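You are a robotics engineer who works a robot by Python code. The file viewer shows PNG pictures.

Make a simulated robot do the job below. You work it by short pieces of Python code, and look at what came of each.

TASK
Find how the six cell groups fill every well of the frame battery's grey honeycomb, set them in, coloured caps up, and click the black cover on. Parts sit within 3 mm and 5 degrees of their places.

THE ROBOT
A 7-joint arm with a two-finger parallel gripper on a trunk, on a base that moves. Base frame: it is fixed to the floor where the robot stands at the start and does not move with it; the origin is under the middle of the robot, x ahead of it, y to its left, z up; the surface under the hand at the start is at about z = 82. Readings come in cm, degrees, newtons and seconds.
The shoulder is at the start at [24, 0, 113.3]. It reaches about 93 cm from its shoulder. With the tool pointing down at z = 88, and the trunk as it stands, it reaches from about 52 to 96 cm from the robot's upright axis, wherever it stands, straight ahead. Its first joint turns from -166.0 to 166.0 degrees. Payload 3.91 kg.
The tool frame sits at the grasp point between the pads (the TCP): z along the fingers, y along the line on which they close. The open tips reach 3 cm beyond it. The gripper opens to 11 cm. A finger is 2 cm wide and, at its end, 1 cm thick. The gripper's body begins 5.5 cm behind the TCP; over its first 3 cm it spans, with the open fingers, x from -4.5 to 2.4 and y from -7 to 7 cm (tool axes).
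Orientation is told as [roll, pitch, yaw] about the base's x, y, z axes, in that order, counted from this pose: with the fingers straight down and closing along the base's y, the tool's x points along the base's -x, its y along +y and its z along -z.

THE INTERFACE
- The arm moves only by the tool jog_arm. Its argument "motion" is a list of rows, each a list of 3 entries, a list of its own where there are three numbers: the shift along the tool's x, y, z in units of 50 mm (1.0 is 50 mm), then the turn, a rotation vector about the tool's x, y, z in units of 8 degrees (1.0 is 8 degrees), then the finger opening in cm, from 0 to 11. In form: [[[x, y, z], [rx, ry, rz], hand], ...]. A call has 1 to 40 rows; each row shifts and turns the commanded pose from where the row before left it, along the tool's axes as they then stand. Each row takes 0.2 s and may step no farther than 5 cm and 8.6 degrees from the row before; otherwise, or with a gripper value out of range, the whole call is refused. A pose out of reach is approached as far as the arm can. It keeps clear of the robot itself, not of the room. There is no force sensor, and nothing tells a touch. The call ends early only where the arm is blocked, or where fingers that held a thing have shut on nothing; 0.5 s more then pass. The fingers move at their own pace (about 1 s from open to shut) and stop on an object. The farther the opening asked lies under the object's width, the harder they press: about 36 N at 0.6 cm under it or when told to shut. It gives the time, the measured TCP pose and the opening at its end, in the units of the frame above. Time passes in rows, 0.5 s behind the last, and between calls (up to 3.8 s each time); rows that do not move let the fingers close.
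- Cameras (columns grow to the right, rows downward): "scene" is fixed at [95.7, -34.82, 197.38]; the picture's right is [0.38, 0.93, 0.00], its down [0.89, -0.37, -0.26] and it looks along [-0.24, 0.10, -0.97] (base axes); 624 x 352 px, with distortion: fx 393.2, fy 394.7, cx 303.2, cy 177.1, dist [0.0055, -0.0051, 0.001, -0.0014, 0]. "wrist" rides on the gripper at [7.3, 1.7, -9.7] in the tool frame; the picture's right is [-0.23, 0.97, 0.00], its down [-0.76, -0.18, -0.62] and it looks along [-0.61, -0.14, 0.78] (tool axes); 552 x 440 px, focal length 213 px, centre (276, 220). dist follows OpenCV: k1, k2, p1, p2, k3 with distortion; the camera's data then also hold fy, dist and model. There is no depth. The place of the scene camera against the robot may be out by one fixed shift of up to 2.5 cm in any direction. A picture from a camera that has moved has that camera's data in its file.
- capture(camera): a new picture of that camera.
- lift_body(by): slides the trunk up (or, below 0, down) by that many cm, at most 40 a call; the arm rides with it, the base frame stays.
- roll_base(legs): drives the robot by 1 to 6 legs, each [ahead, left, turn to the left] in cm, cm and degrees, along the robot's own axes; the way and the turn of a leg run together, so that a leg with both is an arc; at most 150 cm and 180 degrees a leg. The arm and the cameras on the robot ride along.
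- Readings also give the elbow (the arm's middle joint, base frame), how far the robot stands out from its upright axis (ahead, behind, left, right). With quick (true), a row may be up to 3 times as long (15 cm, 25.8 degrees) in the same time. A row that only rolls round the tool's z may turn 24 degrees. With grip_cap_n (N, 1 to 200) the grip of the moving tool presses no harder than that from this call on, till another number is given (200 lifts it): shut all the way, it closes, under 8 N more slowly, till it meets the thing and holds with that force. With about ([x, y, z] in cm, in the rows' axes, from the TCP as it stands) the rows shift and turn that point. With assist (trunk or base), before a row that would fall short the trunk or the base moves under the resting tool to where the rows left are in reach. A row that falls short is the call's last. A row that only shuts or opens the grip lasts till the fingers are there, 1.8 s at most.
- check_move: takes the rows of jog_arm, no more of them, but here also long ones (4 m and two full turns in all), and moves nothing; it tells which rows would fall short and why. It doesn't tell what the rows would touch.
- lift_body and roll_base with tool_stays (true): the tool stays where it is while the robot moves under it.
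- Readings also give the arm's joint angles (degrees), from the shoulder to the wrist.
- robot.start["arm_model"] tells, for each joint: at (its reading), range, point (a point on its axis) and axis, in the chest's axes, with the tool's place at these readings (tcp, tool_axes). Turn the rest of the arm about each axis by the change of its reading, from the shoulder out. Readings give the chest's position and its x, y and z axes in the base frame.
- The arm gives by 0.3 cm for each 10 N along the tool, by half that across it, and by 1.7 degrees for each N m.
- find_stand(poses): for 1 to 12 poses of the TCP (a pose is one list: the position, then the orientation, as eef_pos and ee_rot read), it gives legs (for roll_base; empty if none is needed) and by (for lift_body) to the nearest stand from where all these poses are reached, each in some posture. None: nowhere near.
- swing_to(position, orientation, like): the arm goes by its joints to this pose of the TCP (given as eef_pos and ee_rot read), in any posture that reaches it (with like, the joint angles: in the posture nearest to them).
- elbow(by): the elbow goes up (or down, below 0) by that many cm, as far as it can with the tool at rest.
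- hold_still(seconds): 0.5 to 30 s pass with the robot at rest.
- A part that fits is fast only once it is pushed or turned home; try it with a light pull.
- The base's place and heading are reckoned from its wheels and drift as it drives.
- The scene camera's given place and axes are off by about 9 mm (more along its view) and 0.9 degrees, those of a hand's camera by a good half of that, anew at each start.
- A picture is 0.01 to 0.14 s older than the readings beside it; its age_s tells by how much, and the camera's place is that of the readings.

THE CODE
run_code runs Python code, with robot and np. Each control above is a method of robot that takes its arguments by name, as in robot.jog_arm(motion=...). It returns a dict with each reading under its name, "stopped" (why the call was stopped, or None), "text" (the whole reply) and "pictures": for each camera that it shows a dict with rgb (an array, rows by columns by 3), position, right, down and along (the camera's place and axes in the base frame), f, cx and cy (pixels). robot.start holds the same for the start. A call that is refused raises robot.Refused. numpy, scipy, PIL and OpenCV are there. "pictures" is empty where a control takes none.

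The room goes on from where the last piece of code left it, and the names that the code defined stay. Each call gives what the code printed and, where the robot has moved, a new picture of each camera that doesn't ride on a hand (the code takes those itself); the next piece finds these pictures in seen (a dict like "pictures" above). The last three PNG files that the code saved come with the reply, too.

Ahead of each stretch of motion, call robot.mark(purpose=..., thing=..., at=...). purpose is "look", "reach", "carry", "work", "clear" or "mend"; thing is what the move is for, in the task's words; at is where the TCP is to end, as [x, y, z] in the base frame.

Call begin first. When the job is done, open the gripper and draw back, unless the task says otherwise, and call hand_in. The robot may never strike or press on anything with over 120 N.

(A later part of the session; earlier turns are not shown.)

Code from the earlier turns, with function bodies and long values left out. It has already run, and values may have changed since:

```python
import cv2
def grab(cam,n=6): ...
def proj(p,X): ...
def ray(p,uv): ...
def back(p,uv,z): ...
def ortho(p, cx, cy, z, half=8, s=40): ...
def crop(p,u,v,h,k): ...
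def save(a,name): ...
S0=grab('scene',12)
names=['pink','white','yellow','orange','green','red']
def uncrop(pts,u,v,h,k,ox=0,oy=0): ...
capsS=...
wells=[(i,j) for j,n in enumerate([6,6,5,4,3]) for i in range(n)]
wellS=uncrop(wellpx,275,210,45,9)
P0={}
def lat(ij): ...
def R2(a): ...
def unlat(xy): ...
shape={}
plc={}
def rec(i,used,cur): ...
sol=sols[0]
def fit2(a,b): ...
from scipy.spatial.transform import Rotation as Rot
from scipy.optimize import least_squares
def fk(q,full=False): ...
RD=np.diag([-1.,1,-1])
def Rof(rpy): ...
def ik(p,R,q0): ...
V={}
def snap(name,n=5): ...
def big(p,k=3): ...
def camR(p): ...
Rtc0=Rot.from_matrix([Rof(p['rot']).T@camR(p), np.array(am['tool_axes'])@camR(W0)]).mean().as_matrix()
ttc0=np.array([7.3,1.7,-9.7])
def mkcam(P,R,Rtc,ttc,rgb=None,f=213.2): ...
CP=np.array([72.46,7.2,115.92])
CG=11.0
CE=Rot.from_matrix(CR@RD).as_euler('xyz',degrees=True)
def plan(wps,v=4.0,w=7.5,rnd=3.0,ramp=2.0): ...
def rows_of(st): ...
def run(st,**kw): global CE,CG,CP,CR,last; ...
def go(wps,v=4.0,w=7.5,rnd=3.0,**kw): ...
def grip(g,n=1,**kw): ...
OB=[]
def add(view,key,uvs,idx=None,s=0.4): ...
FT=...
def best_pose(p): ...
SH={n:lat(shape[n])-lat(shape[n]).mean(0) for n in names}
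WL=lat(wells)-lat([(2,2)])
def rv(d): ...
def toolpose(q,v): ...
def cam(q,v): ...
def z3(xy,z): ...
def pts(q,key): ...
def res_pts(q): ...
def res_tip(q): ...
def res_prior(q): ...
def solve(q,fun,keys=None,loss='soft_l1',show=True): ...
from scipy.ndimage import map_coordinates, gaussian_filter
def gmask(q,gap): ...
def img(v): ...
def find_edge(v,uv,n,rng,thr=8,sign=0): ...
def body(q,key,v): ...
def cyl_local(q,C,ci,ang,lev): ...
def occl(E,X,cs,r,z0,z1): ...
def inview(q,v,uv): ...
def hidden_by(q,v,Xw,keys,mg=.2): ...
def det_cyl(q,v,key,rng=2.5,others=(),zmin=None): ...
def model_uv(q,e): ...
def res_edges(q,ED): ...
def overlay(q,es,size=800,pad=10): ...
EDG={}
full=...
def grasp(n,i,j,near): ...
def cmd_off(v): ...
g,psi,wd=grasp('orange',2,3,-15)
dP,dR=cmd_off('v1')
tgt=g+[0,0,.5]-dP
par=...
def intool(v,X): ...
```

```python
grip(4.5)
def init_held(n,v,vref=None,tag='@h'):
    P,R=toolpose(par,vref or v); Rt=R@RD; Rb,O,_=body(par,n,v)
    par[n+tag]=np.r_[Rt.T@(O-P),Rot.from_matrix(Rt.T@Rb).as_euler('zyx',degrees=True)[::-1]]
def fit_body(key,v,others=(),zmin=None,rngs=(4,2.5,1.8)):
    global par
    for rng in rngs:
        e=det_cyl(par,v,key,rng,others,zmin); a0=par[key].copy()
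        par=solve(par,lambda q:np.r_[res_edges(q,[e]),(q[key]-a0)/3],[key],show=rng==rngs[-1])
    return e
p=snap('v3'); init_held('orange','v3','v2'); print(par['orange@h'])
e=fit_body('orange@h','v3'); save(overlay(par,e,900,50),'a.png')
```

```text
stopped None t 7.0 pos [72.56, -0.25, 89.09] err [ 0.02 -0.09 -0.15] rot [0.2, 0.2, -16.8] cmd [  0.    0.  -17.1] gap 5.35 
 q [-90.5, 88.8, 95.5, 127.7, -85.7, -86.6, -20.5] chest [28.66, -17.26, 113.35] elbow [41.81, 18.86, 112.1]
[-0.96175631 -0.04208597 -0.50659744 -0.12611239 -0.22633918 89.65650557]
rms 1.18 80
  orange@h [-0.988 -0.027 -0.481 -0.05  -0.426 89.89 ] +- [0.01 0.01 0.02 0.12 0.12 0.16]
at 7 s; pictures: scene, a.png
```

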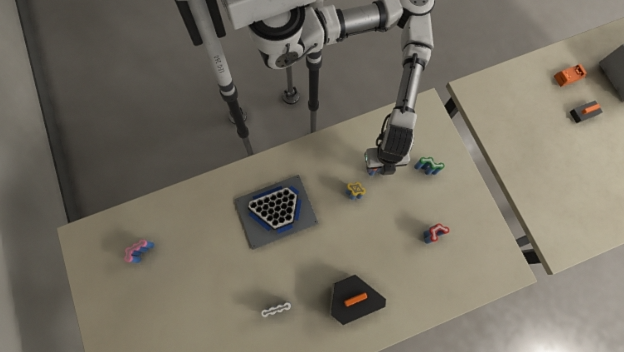

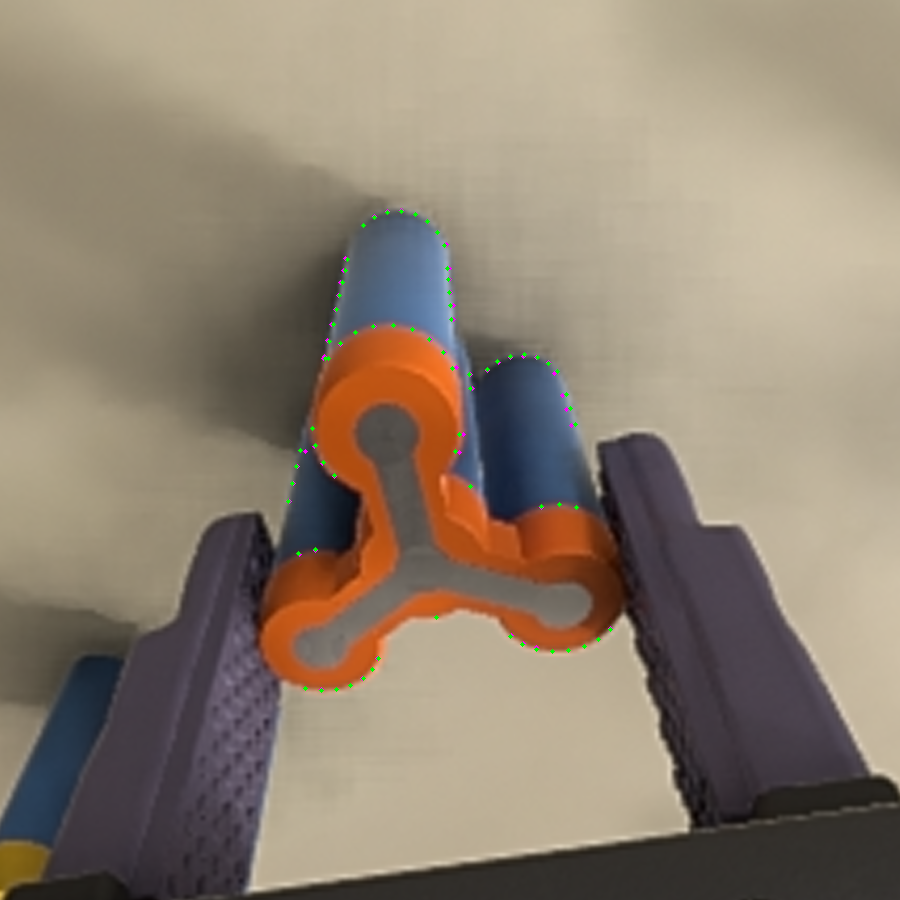

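```python
def target(n,opt):
    c=plc[n][sol[n]][opt][1]; T=pts(par,'well')[[wells.index(x) for x in c]]
    th,t=fit2(par['pitch'][0]*SH[n],T[:,:2]); return th,t,T
def place_pose(n,opt,zb,near,tilt=True):
    """true tool pose that puts the group's bottom at zb over its wells"""
    th,t,T=target(n,opt); a=par[n+'@h']; H=par['cell'][1]
    Rb=Rot.from_euler('zyx',a[[5,4,3]],degrees=True).as_matrix()
    Rt=rv([0,0,th])@Rb.T if tilt else rv([0,0,th-a[5]])
    P=np.r_[t,zb]-Rt@(a[:3]+Rb@[0,0,-H]); E=Rot.from_matrix(Rt).as_euler('xyz',degrees=True); E[2]=(E[2]-near+180)%360-180+near
    return P,E
P,E=place_pose('orange',1,par['well'][3]+1.8,0,False); print(P,E)
robot.mark(purpose='carry',thing='orange cell group',at=P.tolist())
go([(np.r_[CP[:2],99.5],CE,CG),(np.r_[P[:2],99.0],E,CG),(P,E,CG)],v=3.5,rnd=3)
p=snap('v4'); save(big(p),'w.png')
e=fit_body('orange@h','v4'); save(overlay(par,e,1100,45),'a.png')
```

```text
[ 72.91146493 -32.36207534  94.60461087] [ 0.          0.         29.08536674]
stopped None t 10.4 pos [72.81, -32.49, 94.5] err [-0.1  -0.13 -0.1 ] rot [-0.2, -0.1, 29.0] cmd [ 0.   0.  29.1] gap 5.35 
 q [-40.5, 102.9, 93.4, 129.0, -97.9, -79.1, -116.5] chest [28.61, -17.33, 113.36] elbow [67.54, 2.67, 121.02]
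rms 1.18 75
  orange@h [-0.991 -0.02  -0.447 -0.234  0.111 89.687] +- [0.01 0.01 0.02 0.12 0.16 0.15]
at 10 s; pictures: scene, w.png, a.png
```

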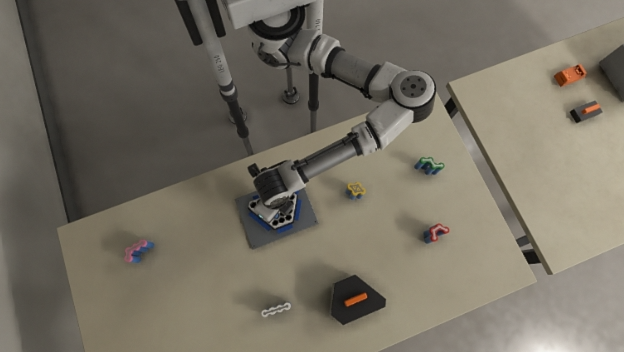

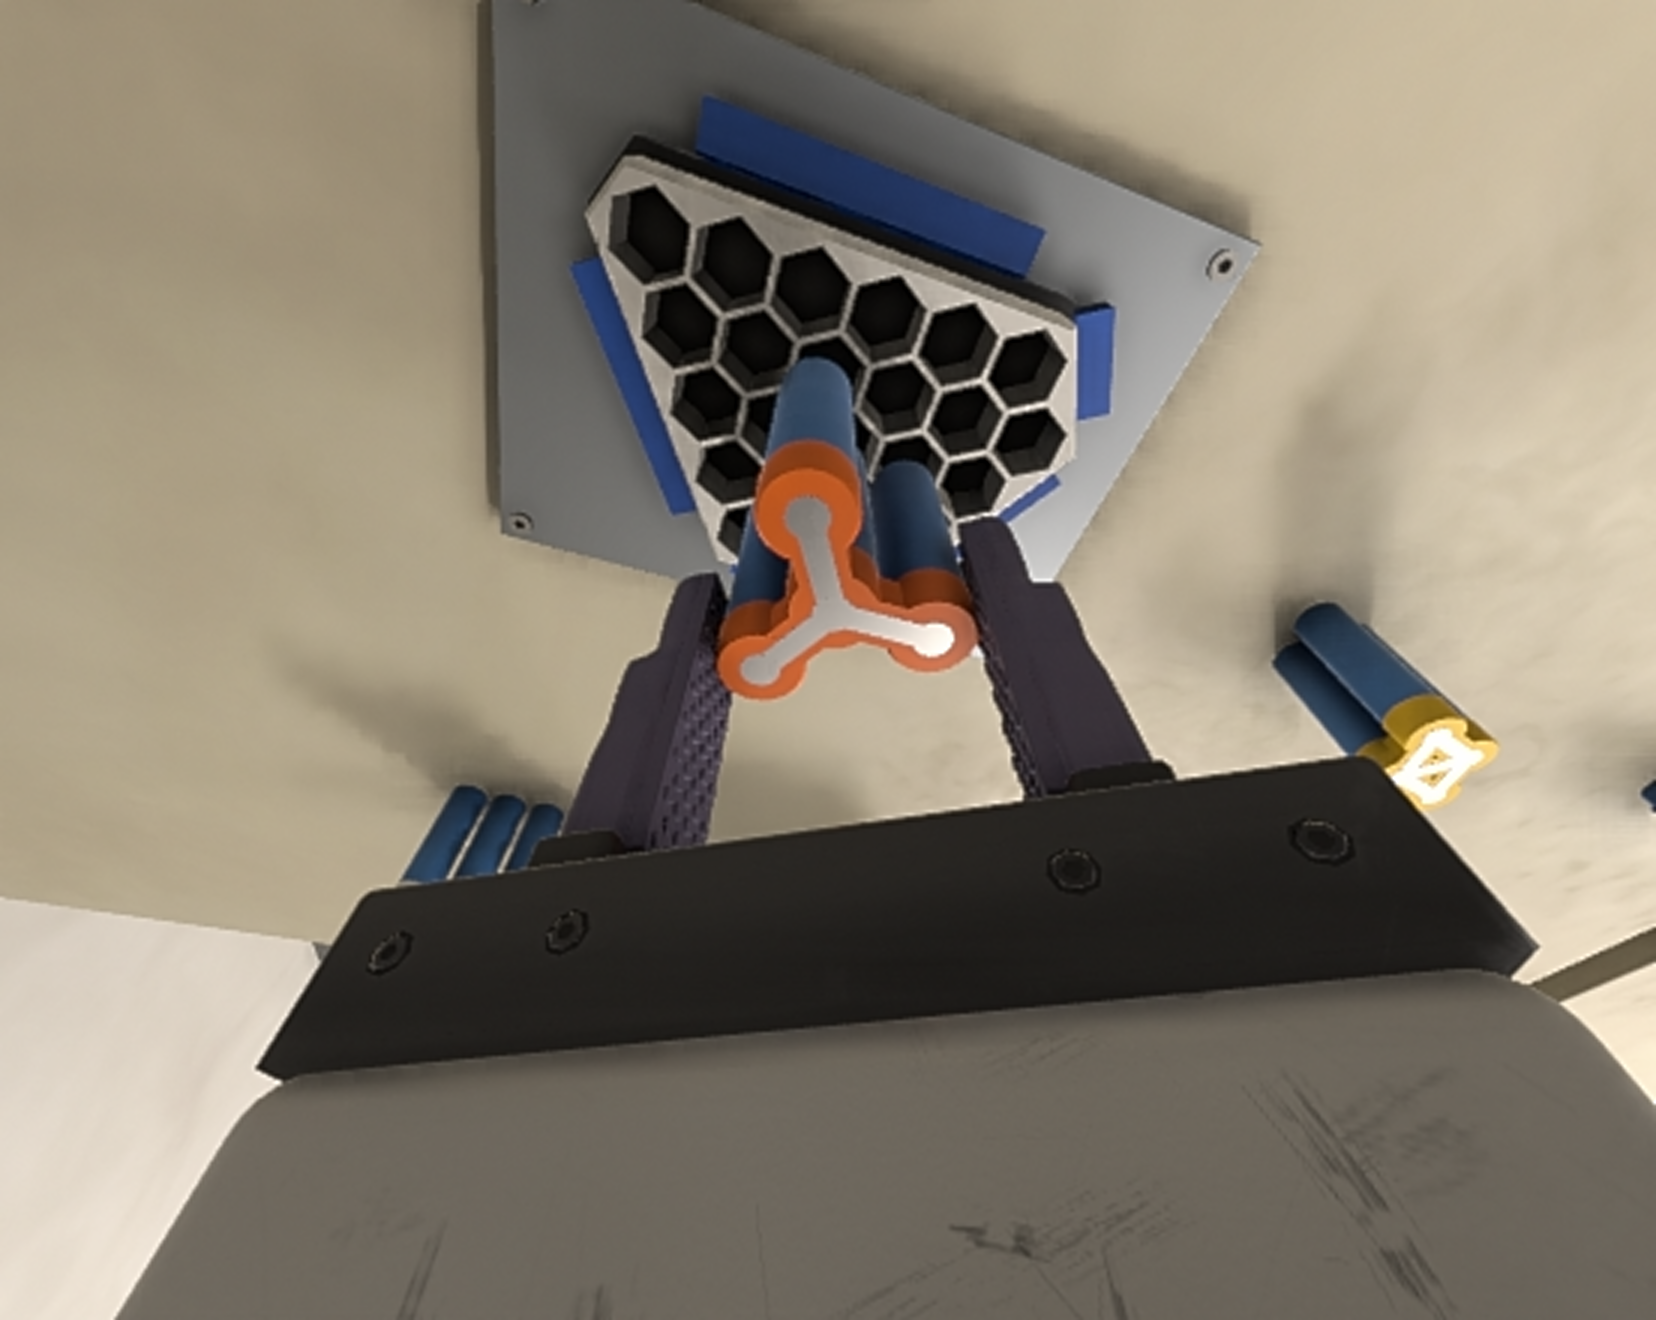

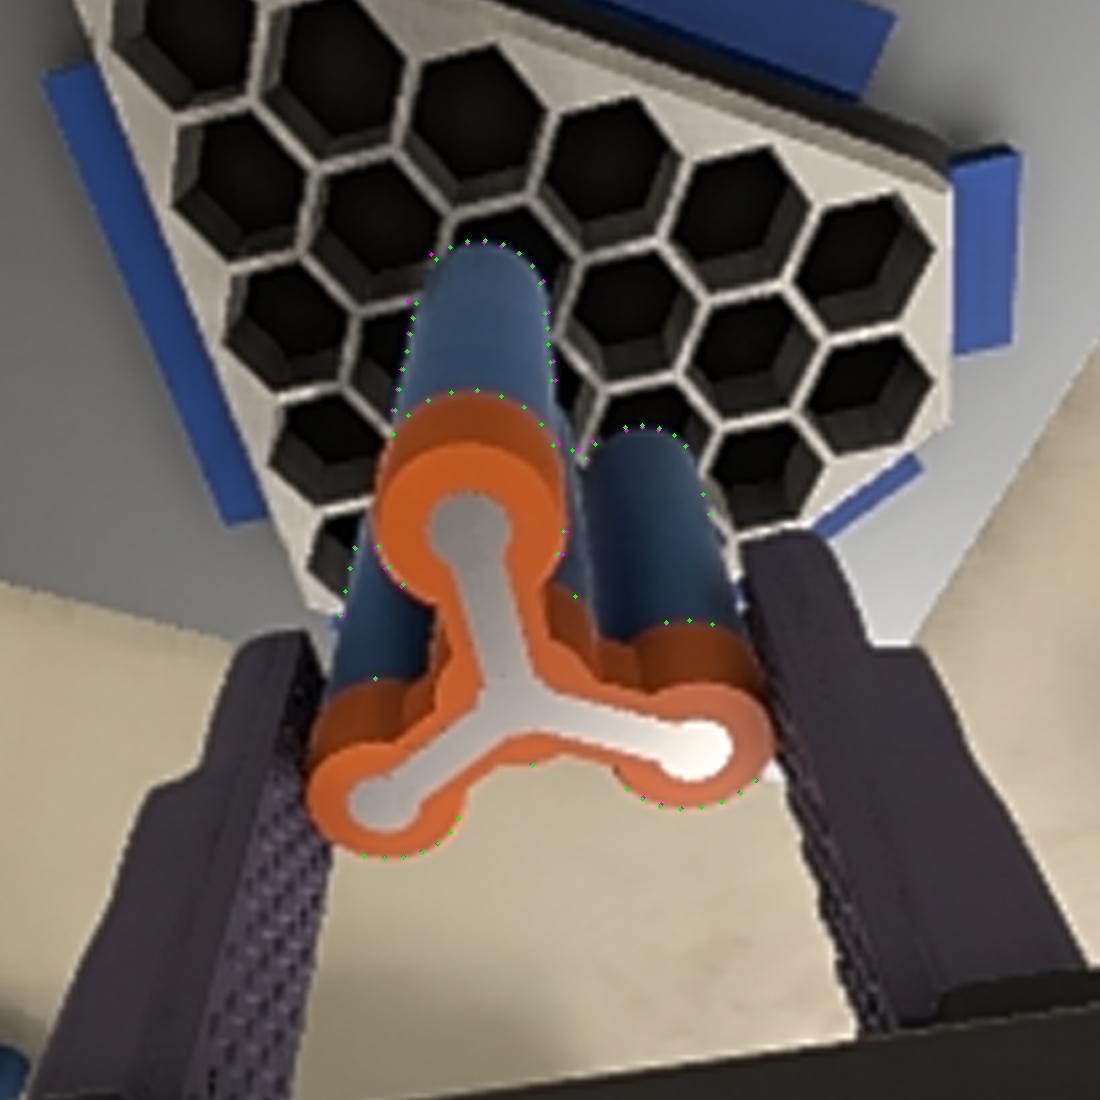

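```python
WALL=[]
for i in range(24):
    for j in range(i):
        d=WL[i]-WL[j]
        if np.linalg.norm(d)<1.1:
            t=np.array([-d[1],d[0]])
            for s in(-.14,0,.14): WALL.append(np.r_[(WL[i]+WL[j])/2+s*t,t])
WALL=np.array(WALL)
def hcw(q,L): a=q['well']; return z3(q['pitch'][0]*L@R2(a[2]).T+a[:2],a[3])
def det_wall(q,v,rng=3,others=()):
    c=cam(q,v); X=hcw(q,WALL[:,:2]); uv=proj(c,X); t=proj(c,hcw(q,WALL[:,:2]+.01*WALL[:,2:]))-uv; n=np.c_[t[:,1],-t[:,0]]; n/=np.linalg.norm(n,axis=1)[:,None]
    ok=inview(q,v,uv)&~hidden_by(q,v,X,others,.25)
    t=np.arange(-rng,rng+.01,.05); Q=uv[:,None]+t[None,:,None]*n[:,None]
    g=map_coordinates(img(v).mean(-1),[Q[...,1],Q[...,0]],order=3,mode='nearest'); g=gaussian_filter(g,(0,8),mode='nearest'); k=g.argmax(1)
    ok&=(k>2)&(k<len(t)-3)&(g.max(1)-np.maximum(g[:,0],g[:,-1])>20)
    L=WALL[ok,:2]
    return dict(v=v,fn=lambda q:hcw(q,L),uv=(uv+t[k][:,None]*n)[ok],n=n[ok],s=.25)
par['v4']=np.zeros(6)
add('v4','screw',(np.array([(1223,265.5),(519,523)])+.5)/3-.5,[1,3],s=.5)
full=lambda q:np.r_[res_pts(q),res_tip(q),res_prior(q),res_edges(q,EDG.values()),(q['pitch']-2.05)/.004]
for rng in (5,2.5):
    EDG['v4','wall']=det_wall(par,'v4',rng,['orange@h']); EDG['S','wall']=det_wall(par,'S',2)
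    if rng<3: EDG['v4','yellow']=det_cyl(par,'v4','yellow',3); EDG['v4','white']=det_cyl(par,'v4','white',2)
    par=solve(par,full,show=rng<3)
e=fit_body('orange@h','v4',rngs=(2,1.5))
def report(n,opt,v):
    R,O,C=body(par,n+'@h',v); B=z3(C,-par['cell'][1])@R.T+O; T=target(n,opt)[2]
    print('bottom - well',(B-T).round(3).tolist(),'mean',(B-T).mean(0).round(3),'yaw',round(fit2(T[:,:2],B[:,:2])[0],2),'axis tilt',np.degrees(R[:2,2]).round(2))
report('orange',1,'v4'); print(cmd_off('v4'))
save(overlay(par,[e,EDG['v4','wall']],1100,15),'a.png')
```

```text
code11:70: RuntimeWarning: invalid value encountered in sqrt
  sd=np.sqrt(np.diag(np.linalg.pinv(r.jac.T@r.jac)))
rms 1.14 1328
  hr [ 0.391 -0.207 -0.191] +- [0.06 0.07 0.1 ]
  ht [ 0.475 -0.206  0.08 ] +- [0.07 0.03 0.21]
  sr [ 0.37   0.451 -0.58 ] +- [0.23 0.32 0.1 ]
  st [-0.738  0.259  1.133] +- [0.63 0.47 0.34]
  pitch [2.033] +- [0.]
  ztop [88.63] +- [0.21]
  well [ 71.966 -32.808  -1.156  85.618] +- [0.08 0.06 0.11 0.21]
  tip [0.941 3.    0.035] +- [0.02 0.19 0.04]
  screw [ 71.958 -33.302  -1.177  82.73    7.25    9.594] +- [0.08 0.07 0.15 0.21 0.03 0.03]
  hcz [-0.027] +- [0.05]
  hc [ 67.275 -27.813  70.371 -26.023  76.901 -29.982  76.882 -35.581] +- [0.1  0.13 0.09 0.11 0.12 0.15 0.12 0.14]
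  pink [  67.976  -73.385 -172.459] +- [0.15 0.17 1.53]
  white [ 97.642 -43.175  -5.336] +- [0.1  0.09 0.71]
  yellow [ 75.991  -9.687 -14.539] +- [0.07 0.04 0.3 ]
  orange [71.607  0.056 72.805] +- [0.07 0.04 0.14]
  green [ 77.555  14.087 -21.966] +- [0.07 0.05 0.14]
  red [95.997  6.285 71.03 ] +- [0.08 0.06 0.49]
  v0 [-0.02  -0.012  0.012  0.002  0.018 -0.05 ] +- [0.04 0.04 0.04 0.06 0.07 0.06]
  v1 [ 0.023  0.049 -0.064 -0.064  0.036 -0.053] +- [0.03 0.04 0.04 0.06 0.07 0.06]
  cell [0.893 6.808 1.131] +- [0.   0.02 0.01]
  v2 [-0.022  0.009  0.053  0.013 -0.018  0.058] +- [0.03 0.04 0.04 0.06 0.07 0.06]
  orange@h [-188.77  -120.318 -194.933   69.782  132.772  241.291] +- [ 0.  0.  0. nan  0.  0.]
  v4 [ 0.02  -0.043 -0.009  0.082  0.006  0.011] +- [0.05 0.07 0.04 0.08 0.07 0.06]
rms 0.0 6
  orange@h [-188.77  -120.318 -194.933   69.782  132.772  241.291] +- [3. 3. 3. 3. 3. 3.]
bottom - well [[-107.21, -203.31, -184.409], [-106.917, -202.142, -185.782], [-105.459, -206.134, -184.954], [-109.254, -201.653, -182.492]] mean [-107.21  -203.31  -184.409] yaw -92.81 axis tilt [19.01 52.34]
(array([-0.00183146, -0.22871957, -0.15297001]), array([-0.09895205, -0.13689892,  0.03376674]))
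at 10 s; pictures: a.png
```

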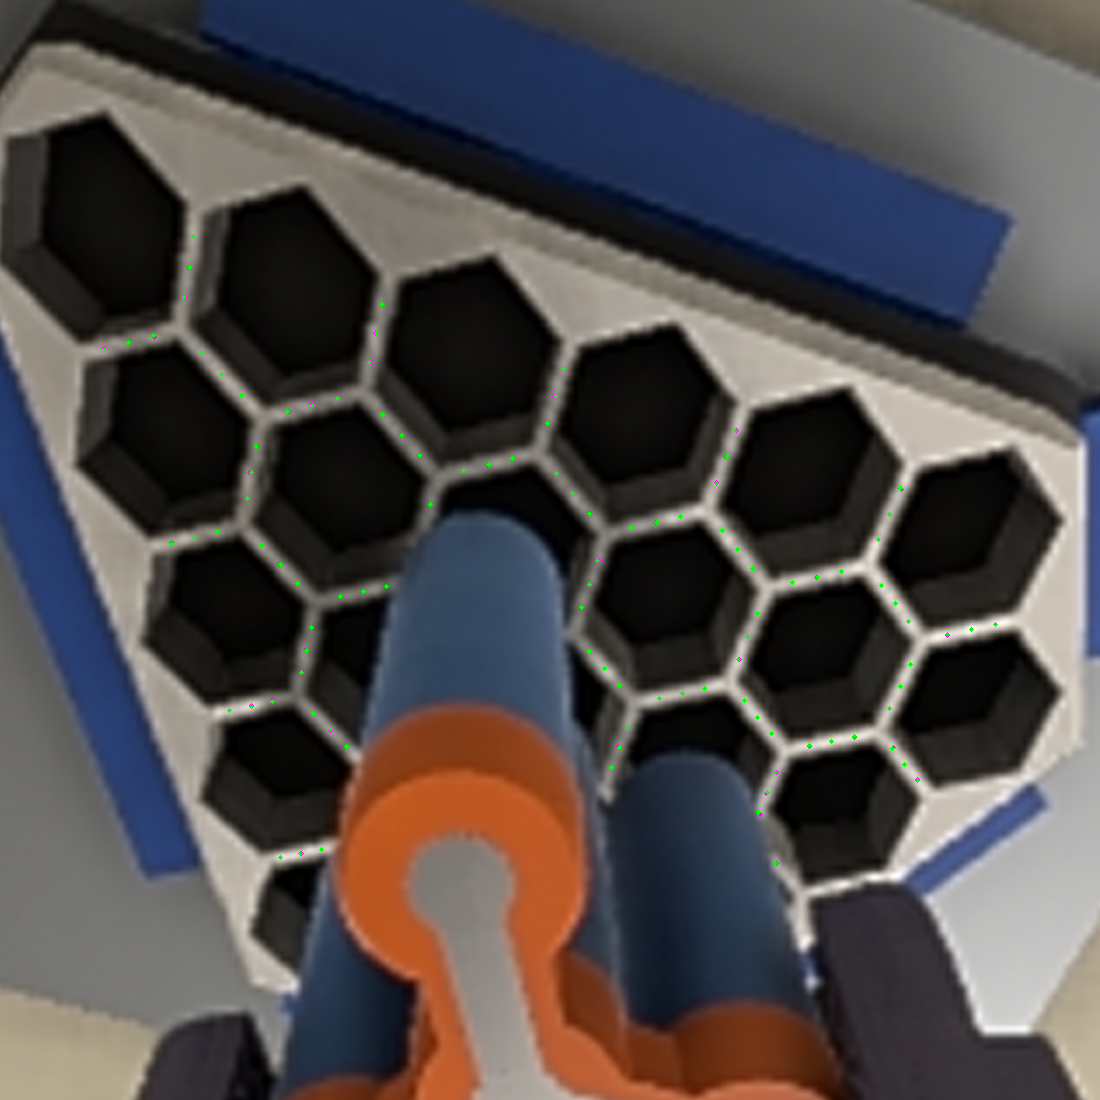

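```python
def solve(q,fun,keys=None,loss='cauchy',show=True):
    keys=keys or list(q); q={k:np.array(v,float) for k,v in q.items()}; sz=np.cumsum([0]+[len(q[k]) for k in keys])
    un=lambda x:{**q,**{k:x[sz[i]:sz[i+1]] for i,k in enumerate(keys)}}
    x0=np.concatenate([q[k] for k in keys])
    r=least_squares(lambda x:np.r_[fun(un(x)),(x-x0)/10],x0,x_scale='jac',max_nfev=25,ftol=1e-5)
    sd=np.sqrt(np.diag(np.linalg.inv(r.jac.T@r.jac)))
    if show:
        print('rms',np.sqrt((r.fun**2).mean()).round(2),len(r.fun))
        for i,k in enumerate(keys):
            if show is True or k in show: print(' ',k,r.x[sz[i]:sz[i+1]].round(3),'+-',sd[sz[i]:sz[i+1]].round(2))
    return un(r.x)
rob=lambda r:np.sign(r)*1.5*np.sqrt(np.log1p((r/1.5)**2))
def res_edges(q,ED): return rob(np.concatenate([((model_uv(q,e)-e['uv'])*e['n']).sum(1)/e.get('s',.35) for e in ED]))
full=lambda q:np.r_[rob(res_pts(q)),rob(res_tip(q)),res_prior(q),res_edges(q,EDG.values())]
par['orange@h']=np.array([-0.991-.05,-0.02,-0.447,-0.234,0.111,89.687])
for it in range(2):
    for (v,k) in list(EDG):
        EDG[v,k]=det_wall(par,v,2.2,['orange@h'] if v=='v4' else []) if k=='wall' else det_cyl(par,v,k,1.8)
    EDG['v4','orange@h']=det_cyl(par,'v4','orange@h',2)
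    par=solve(par,full,show=it==1)
report('orange',1,'v4'); print(cmd_off('v4'))
for k,e in EDG.items(): r_=res_edges(par,[e])*e.get('s',.35); print(k,len(r_),np.median(np.abs(r_)).round(2))
S4=grab('scene',8); V['S4']=S4
save(np.hstack([overlay(par,[EDG['v4','orange@h']],800,15),crop(S4,275,205,40,10)]),'a.png')
```

```text
rms 0.71 1465
  hr [ 0.415 -0.183 -0.179] +- [0.05 0.06 0.09]
  ht [ 0.444 -0.204  0.111] +- [0.06 0.02 0.2 ]
  sr [ 0.36   0.487 -0.582] +- [0.22 0.29 0.09]
  st [-0.679  0.304  0.98 ] +- [0.57 0.44 0.31]
  pitch [2.03] +- [0.]
  ztop [88.611] +- [0.2]
  well [ 71.979 -32.782  -1.16   85.605] +- [0.07 0.05 0.1  0.2 ]
  tip [0.937 2.995 0.022] +- [0.01 0.19 0.03]
  screw [ 71.967 -33.283  -1.172  82.744   7.24    9.584] +- [0.07 0.06 0.13 0.2  0.02 0.03]
  hcz [-0.015] +- [0.04]
  hc [ 67.285 -27.794  70.382 -26.018  76.894 -29.963  76.875 -35.554] +- [0.09 0.11 0.08 0.1  0.1  0.13 0.11 0.12]
  pink [  67.984  -73.332 -172.089] +- [0.13 0.14 1.25]
  white [ 97.63  -43.135  -5.288] +- [0.09 0.07 0.68]
  yellow [ 76.008  -9.705 -14.457] +- [0.05 0.03 0.26]
  orange [71.624  0.038 72.805] +- [0.06 0.03 0.12]
  green [ 77.569  14.06  -22.01 ] +- [0.06 0.05 0.13]
  red [95.988  6.265 70.927] +- [0.07 0.05 0.44]
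  v0 [-0.009 -0.027  0.001  0.007  0.023 -0.04 ] +- [0.04 0.04 0.04 0.05 0.06 0.05]
  v1 [ 0.017  0.04  -0.053 -0.055  0.015 -0.052] +- [0.03 0.03 0.03 0.05 0.06 0.05]
  cell [0.896 6.802 1.124] +- [0.   0.02 0.01]
  v2 [-0.028  0.001  0.067  0.012 -0.02   0.062] +- [0.03 0.03 0.03 0.06 0.06 0.05]
  orange@h [-1.011 -0.014 -0.428 -0.195  0.083 89.624] +- [0.05 0.02 0.2  0.12 0.14 0.16]
  v4 [ 0.02  -0.014 -0.015  0.043  0.013  0.003] +- [0.04 0.05 0.03 0.06 0.07 0.06]
bottom - well [[0.073, -0.326, 1.609], [0.072, -0.323, 1.611], [0.077, -0.326, 1.597], [0.071, -0.329, 1.62]] mean [ 0.073 -0.326  1.609] yaw -0.11 axis tilt [-0.15  0.35]
(array([-0.00176492, -0.1992673 , -0.15895219]), array([-0.13875171, -0.12966717,  0.02592983]))
('v1', 'orange') 96 0.19
('v1', 'green') 81 0.19
('v1', 'yellow') 48 0.11
('v0', 'orange') 97 0.19
('v0', 'green') 92 0.19
('v0', 'yellow') 72 0.19
('v0', 'red') 102 0.19
('v2', 'orange') 91 0.2
('v2', 'green') 43 0.11
('v4', 'wall') 94 0.05
('S', 'wall') 162 0.1
('v4', 'yellow') 51 0.09
('v4', 'white') 28 0.12
('v4', 'orange@h') 66 0.18
at 10 s; pictures: a.png
```

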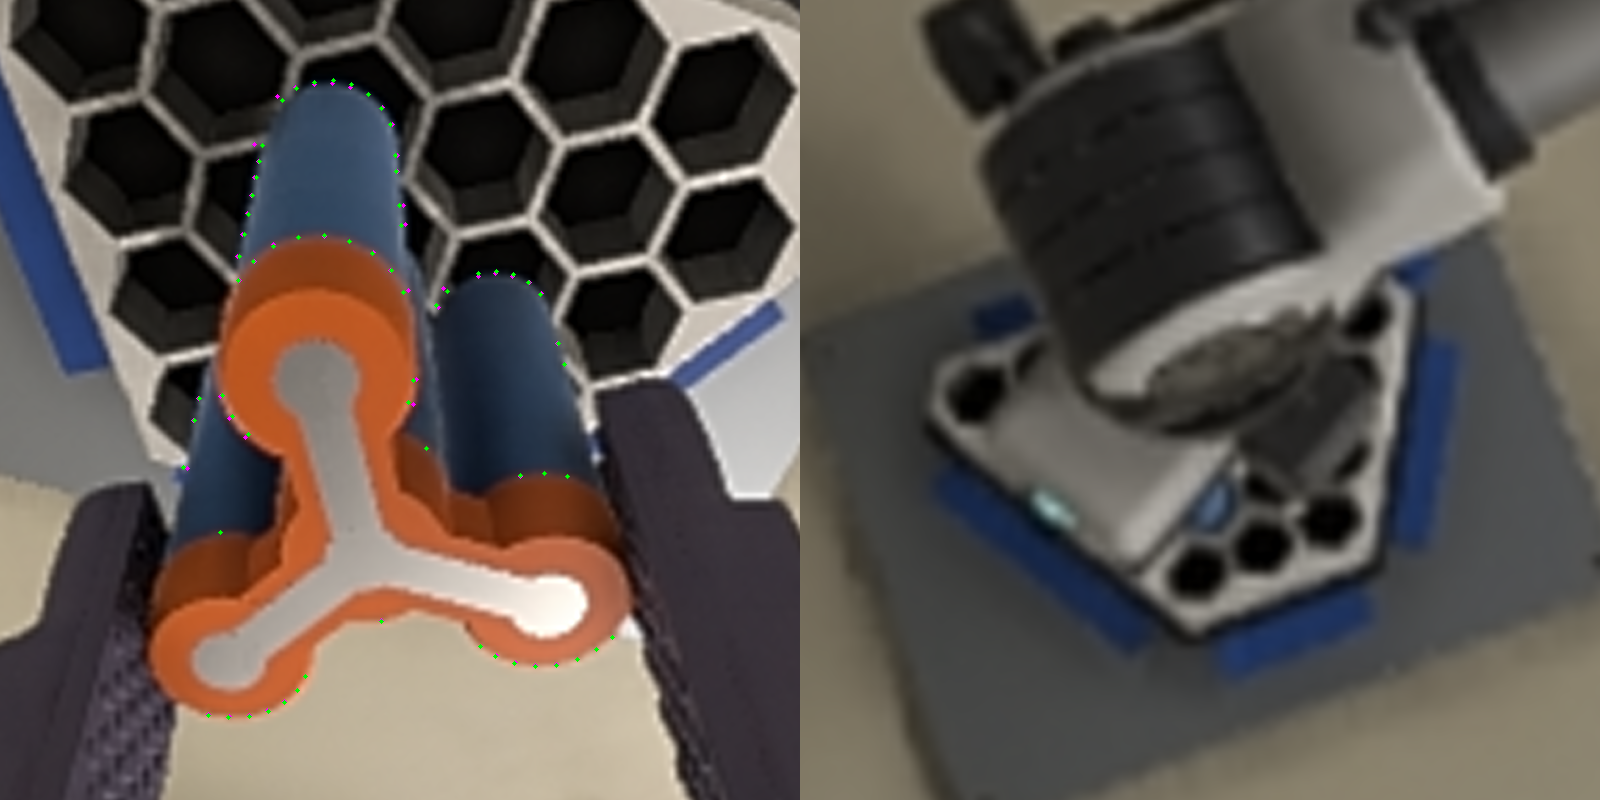

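```python
def corr(n,opt,v,dz,tilt=True):
    P,E=place_pose(n,opt,par['well'][3]+dz,CE[2],tilt); Pn,Rn=toolpose(par,v)
    Rc=Rof(E)@Rn.T@V[v]['CR']; Ec=Rot.from_matrix(Rc@RD).as_euler('xyz',degrees=True); Ec[2]=(Ec[2]-CE[2]+180)%360-180+CE[2]
    return V[v]['CP']+P-Pn,Ec
placed=[]
def measure(n,opt,v,rng=4):
    global par
    par[v]=np.zeros(6)
    for r_ in (rng,2.2):
        w_=det_wall(par,v,r_,[n+'@h']+placed)
        par=solve(par,lambda q:np.r_[res_edges(q,[w_]),q[v]/np.array([.05]*3+[.08]*3)],[v],show=False)
    e=fit_body(n+'@h',v,placed,par['well'][3],rngs=(3,1.8)); report(n,opt,v); print(len(w_['uv']),par[v].round(2),[x.round(2) for x in cmd_off(v)])
    return e,w_
P,E=corr('orange',1,'v4',0.3); print(P,E)
robot.mark(purpose='carry',thing='orange cell group',at=P.tolist())
go([(P,E,CG)],v=1.2)
snap('v5'); e,w_=measure('orange',1,'v5'); save(overlay(par,[e,w_],1200,5),'a.png')
```

```text
[ 72.85645436 -32.07865874  93.29613971] [ 0.37920729 -0.03661868 29.19027902]
stopped None t 11.4 pos [72.94, -32.24, 93.22] err [ 0.08 -0.16 -0.08] rot [0.5, -0.1, 29.1] cmd [ 0.4 -0.  29.2] gap 5.35 
 q [-40.1, 102.0, 95.3, 128.8, -96.3, -78.9, -116.7] chest [28.62, -17.3, 113.35] elbow [68.1, 2.65, 120.42]
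rms 0.98 78
  orange@h [-1.021 -0.025 -0.422  0.198  0.055 89.966] +- [0.01 0.01 0.02 0.12 0.17 0.15]
bottom - well [[0.037, 0.042, 0.268], [0.041, 0.034, 0.267], [0.028, 0.042, 0.288], [0.041, 0.049, 0.25]] mean [0.037 0.042 0.268] yaw 0.24 axis tilt [ 0.27 -0.55]
78 [-0.05 -0.09 -0.1  -0.02  0.01  0.  ] [array([ 0.07, -0.21, -0.2 ]), array([ 0.05, -0.03, -0.07])]
at 11 s; pictures: scene, a.png
```

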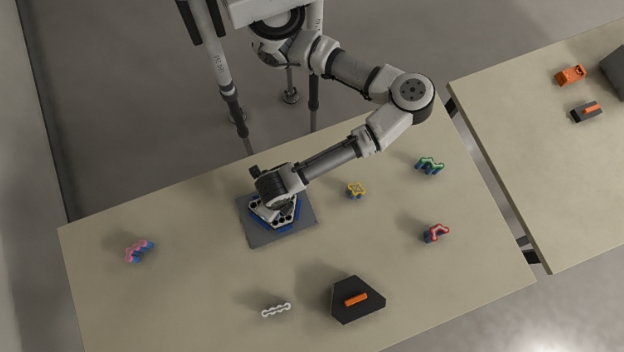

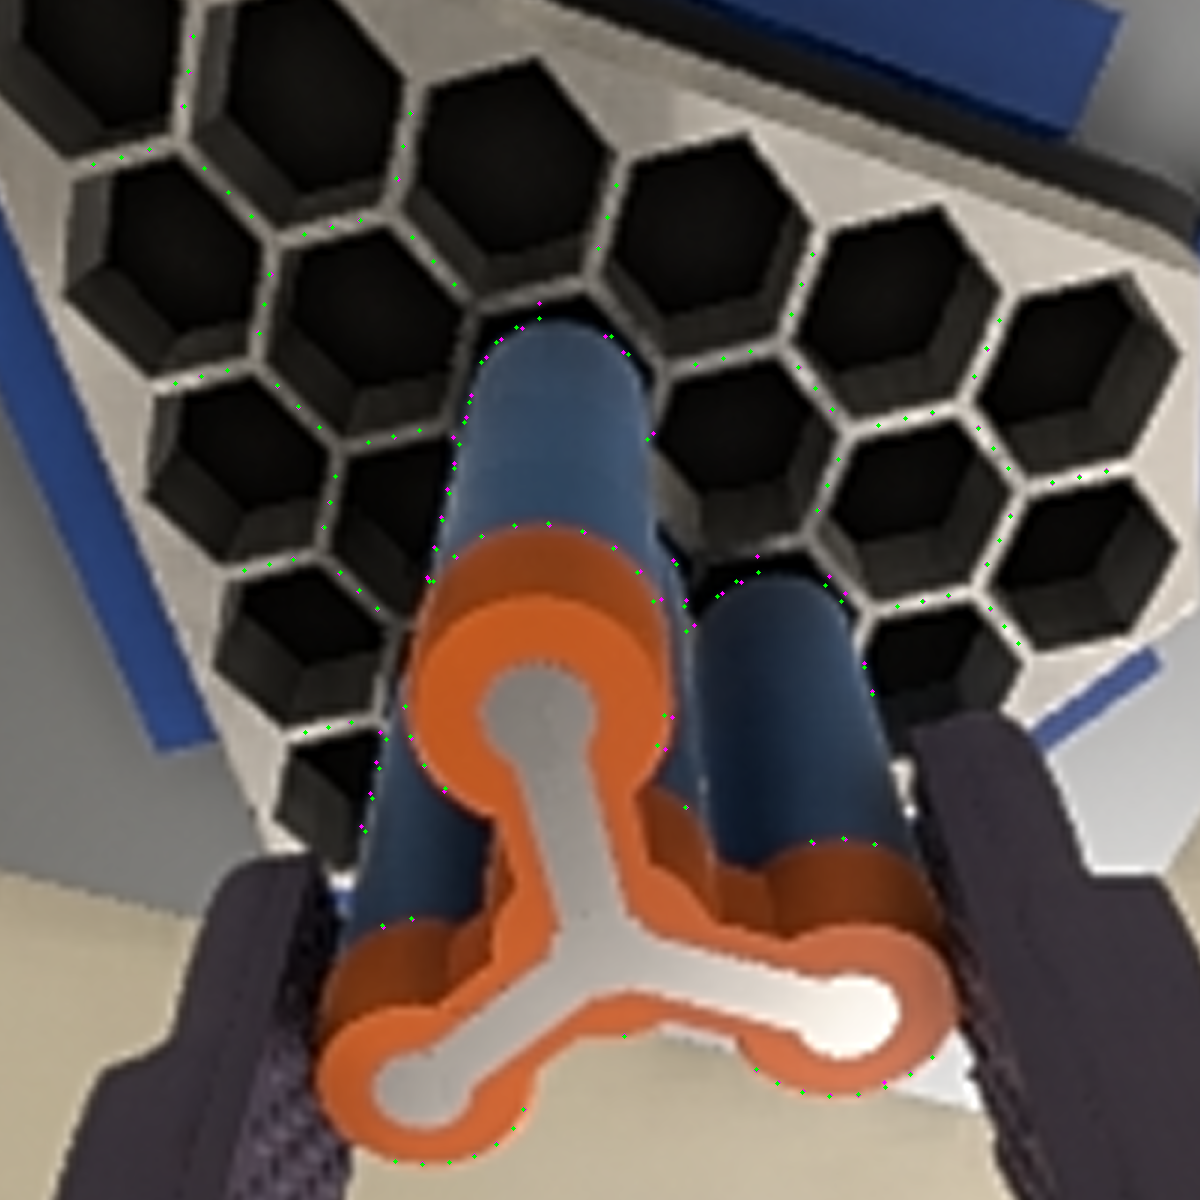

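```python
par['dep']=np.array([1.65,0.94])
def det_floor(q,v,others,rng=2.5):
    c=cam(q,v); L=[]
    for i in range(24):
        for a in range(6):
            nn=R2(60*a)@[0,1.]; t=np.array([-nn[1],nn[0]])
            x=hcw(q,WL[i:i+1])[0]-c['position']
            if x[:2]@nn/-x[2]>.22:
                for s in(-.1,.1): L.append(np.r_[WL[i]+s*t,nn,t])
    L=np.array(L); f=lambda q,L:hcw(q,L[:,:2]+L[:,2:4]*0.94/q['pitch'][0])-[0,0,q['dep'][0]]
    X=f(q,L); uv=proj(c,X); t=proj(c,X+z3(L[:,4:]*.01,0))-uv; n=np.c_[t[:,1],-t[:,0]]; n/=np.linalg.norm(n,axis=1)[:,None]
    ok=inview(q,v,uv)&~hidden_by(q,v,X,others,.3); m,o=find_edge(v,uv,n,rng,4); ok&=o; L2=L[ok]
    return dict(v=v,fn=lambda q:f(q,L2),uv=m[ok],n=n[ok])
for it in range(2):
    ef=[det_floor(par,v,['orange@h']) for v in('v4','v5')]; par=solve(par,lambda q:res_edges(q,ef),['dep'])
save(overlay(par,ef[1],1100,12),'a.png')
a=crop(V['v3'],280,175,65,6); b=crop(V['v5'],280,175,65,6); c_=crop(V['v4'],280,175,65,6)
save(np.hstack([128+(b.astype(float)-a),128+(b.astype(float)-c_)]),'b.png')
es=[det_cyl(par,v,'orange@h',1.5) for v in('v3','v4','v5')]
par=solve(par,lambda q:res_edges(q,es),['orange@h']); report('orange',1,'v5')
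```

```text
rms 0.47 79
  dep [1.778 0.94 ] +- [ 0.01 10.  ]
rms 0.52 79
  dep [1.778 0.94 ] +- [ 0.01 10.  ]
rms 0.8 210
  orange@h [-1.015 -0.024 -0.442  0.08  -0.252 89.904] +- [0.01 0.   0.01 0.06 0.07 0.08]
bottom - well [[0.08, 0.051, 0.249], [0.083, 0.045, 0.237], [0.074, 0.051, 0.27], [0.084, 0.056, 0.24]] mean [0.08  0.051 0.249] yaw 0.18 axis tilt [-0.06 -0.6 ]
at 11 s; pictures: a.png, b.png
```

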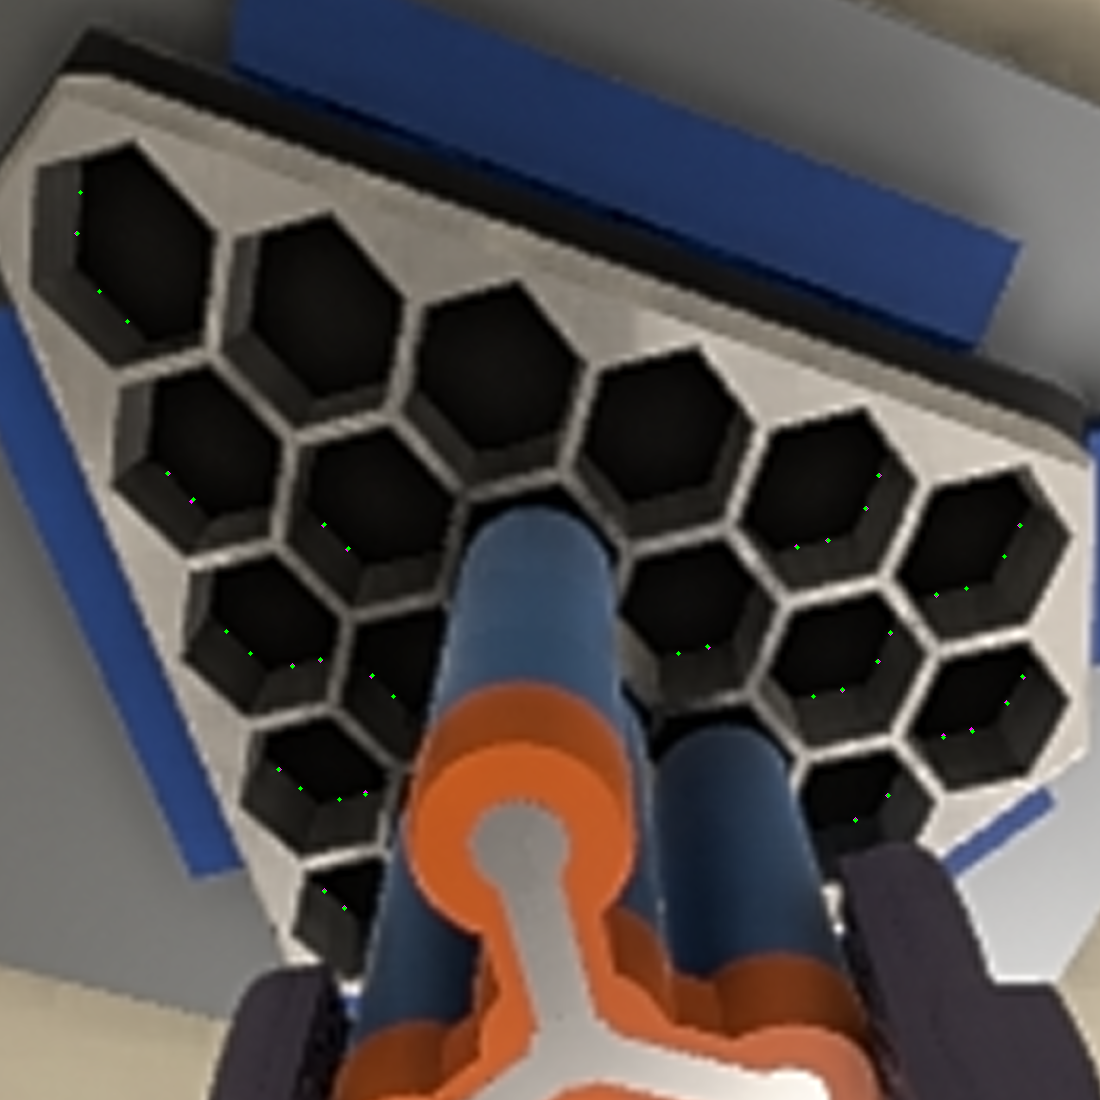

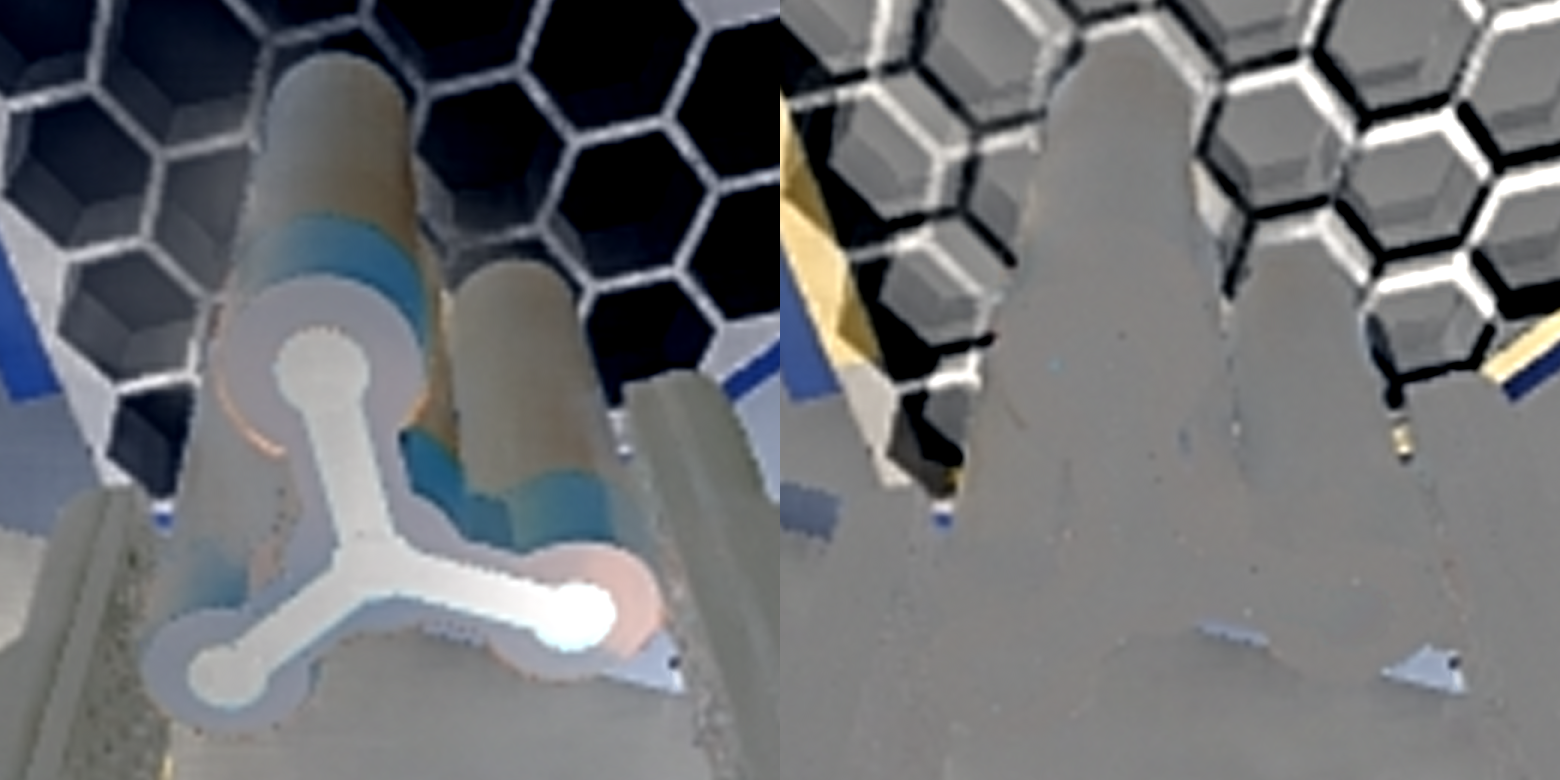

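```python
par['orange@h']=np.array([-1.016,-0.022,-0.43,0.04,-0.08,89.87]); report('orange',1,'v5')
P1,E=corr('orange',1,'v5',0.2); P2,_=corr('orange',1,'v5',-0.7); print(P1,P2,E)
robot.mark(purpose='carry',thing='orange cell group',at=P2.tolist())
run(np.array([np.r_[P1+(P2-P1)*t,E,CG] for t in (0,.15,.4,.7,1)]))
snap('v6'); keep=par['orange@h'].copy(); e,w_=measure('orange',1,'v6'); save(overlay(par,[e,w_],1200,5),'a.png')
```

```text
bottom - well [[0.062, 0.038, 0.26], [0.065, 0.034, 0.254], [0.057, 0.038, 0.277], [0.065, 0.043, 0.249]] mean [0.062 0.038 0.26 ] yaw 0.15 axis tilt [ 0.08 -0.48]
[ 72.78581902 -32.05871537  93.23293146] [ 72.78581902 -32.05871537  92.33293146] [-0.07436087  0.13028942 29.04449013]
stopped None t 12.7 pos [72.64, -32.23, 92.23] err [-0.15 -0.17 -0.1 ] rot [0.2, 0.2, 29.1] cmd [-0.1  0.1 29. ] gap 5.35 
 q [-40.3, 101.1, 96.4, 129.2, -95.0, -78.1, -116.8] chest [28.62, -17.31, 113.35] elbow [68.13, 2.76, 119.76]
rms 0.65 66
  orange@h [-1.03  -0.001 -0.362  0.419  1.695 89.814] +- [0.01 0.01 0.02 0.14 0.31 0.13]
bottom - well [[-0.297, -0.028, -0.567], [-0.295, -0.028, -0.499], [-0.298, -0.028, -0.584], [-0.297, -0.027, -0.619]] mean [-0.297 -0.028 -0.567] yaw 0.02 axis tilt [1.97 0.43]
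77 [ 0.15 -0.08 -0.06 -0.01 -0.05 -0.08] [array([ 0.03, -0.2 , -0.14]), array([ 0.15,  0.21, -0.  ])]
at 13 s; pictures: scene, a.png
```

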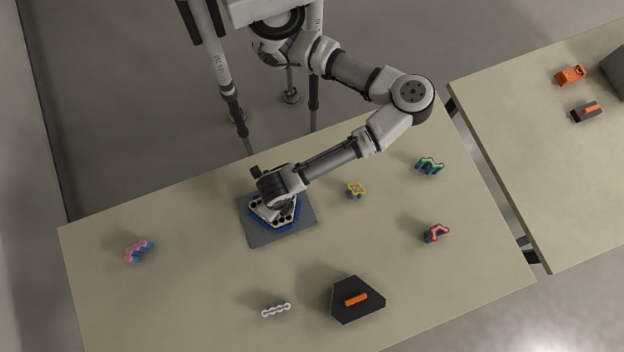

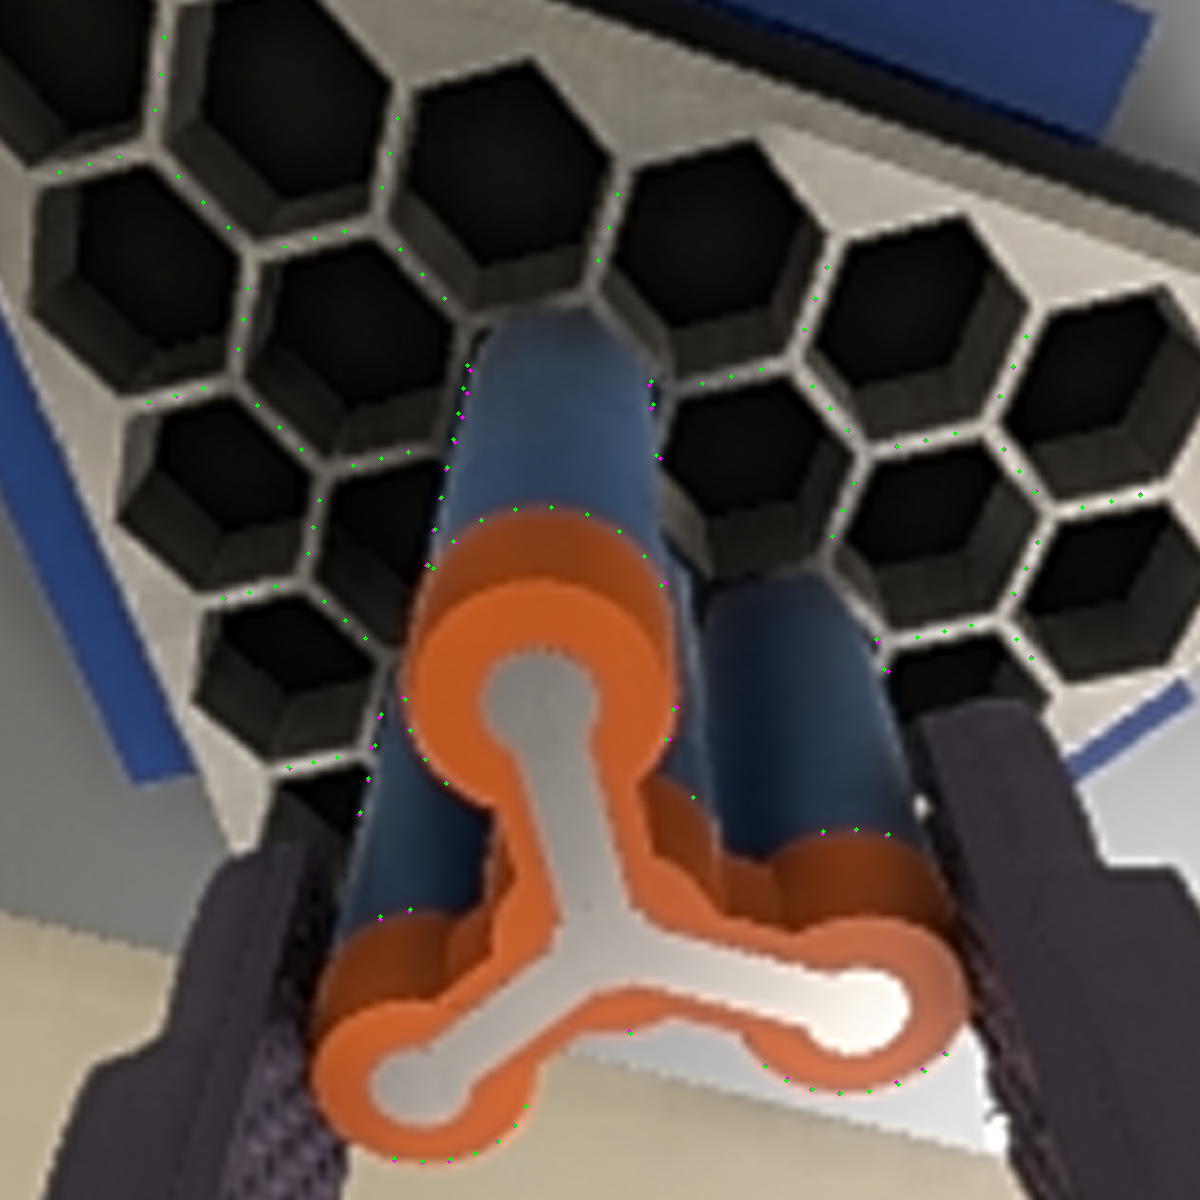

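```python
par['orange@h']=keep; report('orange',1,'v6')
P=CP+[-0.0,0,-1.2]
robot.mark(purpose='carry',thing='orange cell group',at=P.tolist())
go([(P,CE,CG)],v=.6)
snap('v7'); e,w_=measure('orange',1,'v7'); par['orange@h']=keep; report('orange',1,'v7')
def diff(a,b,u=280,v=175,h=65,k=6): return 128+2*(crop(V[b],u,v,h,k).astype(float)-crop(V[a],u,v,h,k))
save(np.hstack([crop(V['v7'],280,175,65,6),diff('v5','v7')]),'a.png')
```

```text
bottom - well [[-0.068, 0.024, -0.64], [-0.067, 0.022, -0.634], [-0.071, 0.024, -0.637], [-0.067, 0.026, -0.649]] mean [-0.068  0.024 -0.64 ] yaw 0.07 axis tilt [ 0.24 -0.1 ]
stopped None t 13.9 pos [72.82, -32.25, 91.21] err [ 0.03 -0.19  0.08] rot [0.2, 0.2, 29.1] cmd [-0.1  0.1 29. ] gap 5.35 
 q [-40.0, 100.2, 97.9, 129.1, -93.4, -77.6, -117.1] chest [28.62, -17.31, 113.35] elbow [68.24, 2.66, 119.23]
rms 0.65 58
  orange@h [-1.027 -0.003 -0.369  0.187  1.582 89.672] +- [0.01 0.01 0.02 0.22 0.42 0.17]
bottom - well [[-0.258, -0.054, -1.653], [-0.26, -0.049, -1.589], [-0.254, -0.054, -1.675], [-0.261, -0.058, -1.695]] mean [-0.258 -0.054 -1.653] yaw -0.13 axis tilt [1.75 0.59]
74 [ 0.04 -0.07 -0.04  0.02 -0.01 -0.11] [array([ 0.04, -0.21, -0.02]), array([ 0.15,  0.2 , -0.01])]
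bottom - well [[-0.059, 0.016, -1.718], [-0.058, 0.014, -1.712], [-0.061, 0.016, -1.715], [-0.058, 0.018, -1.726]] mean [-0.059  0.016 -1.718] yaw 0.06 axis tilt [ 0.23 -0.09]
at 14 s; pictures: scene, a.png
```

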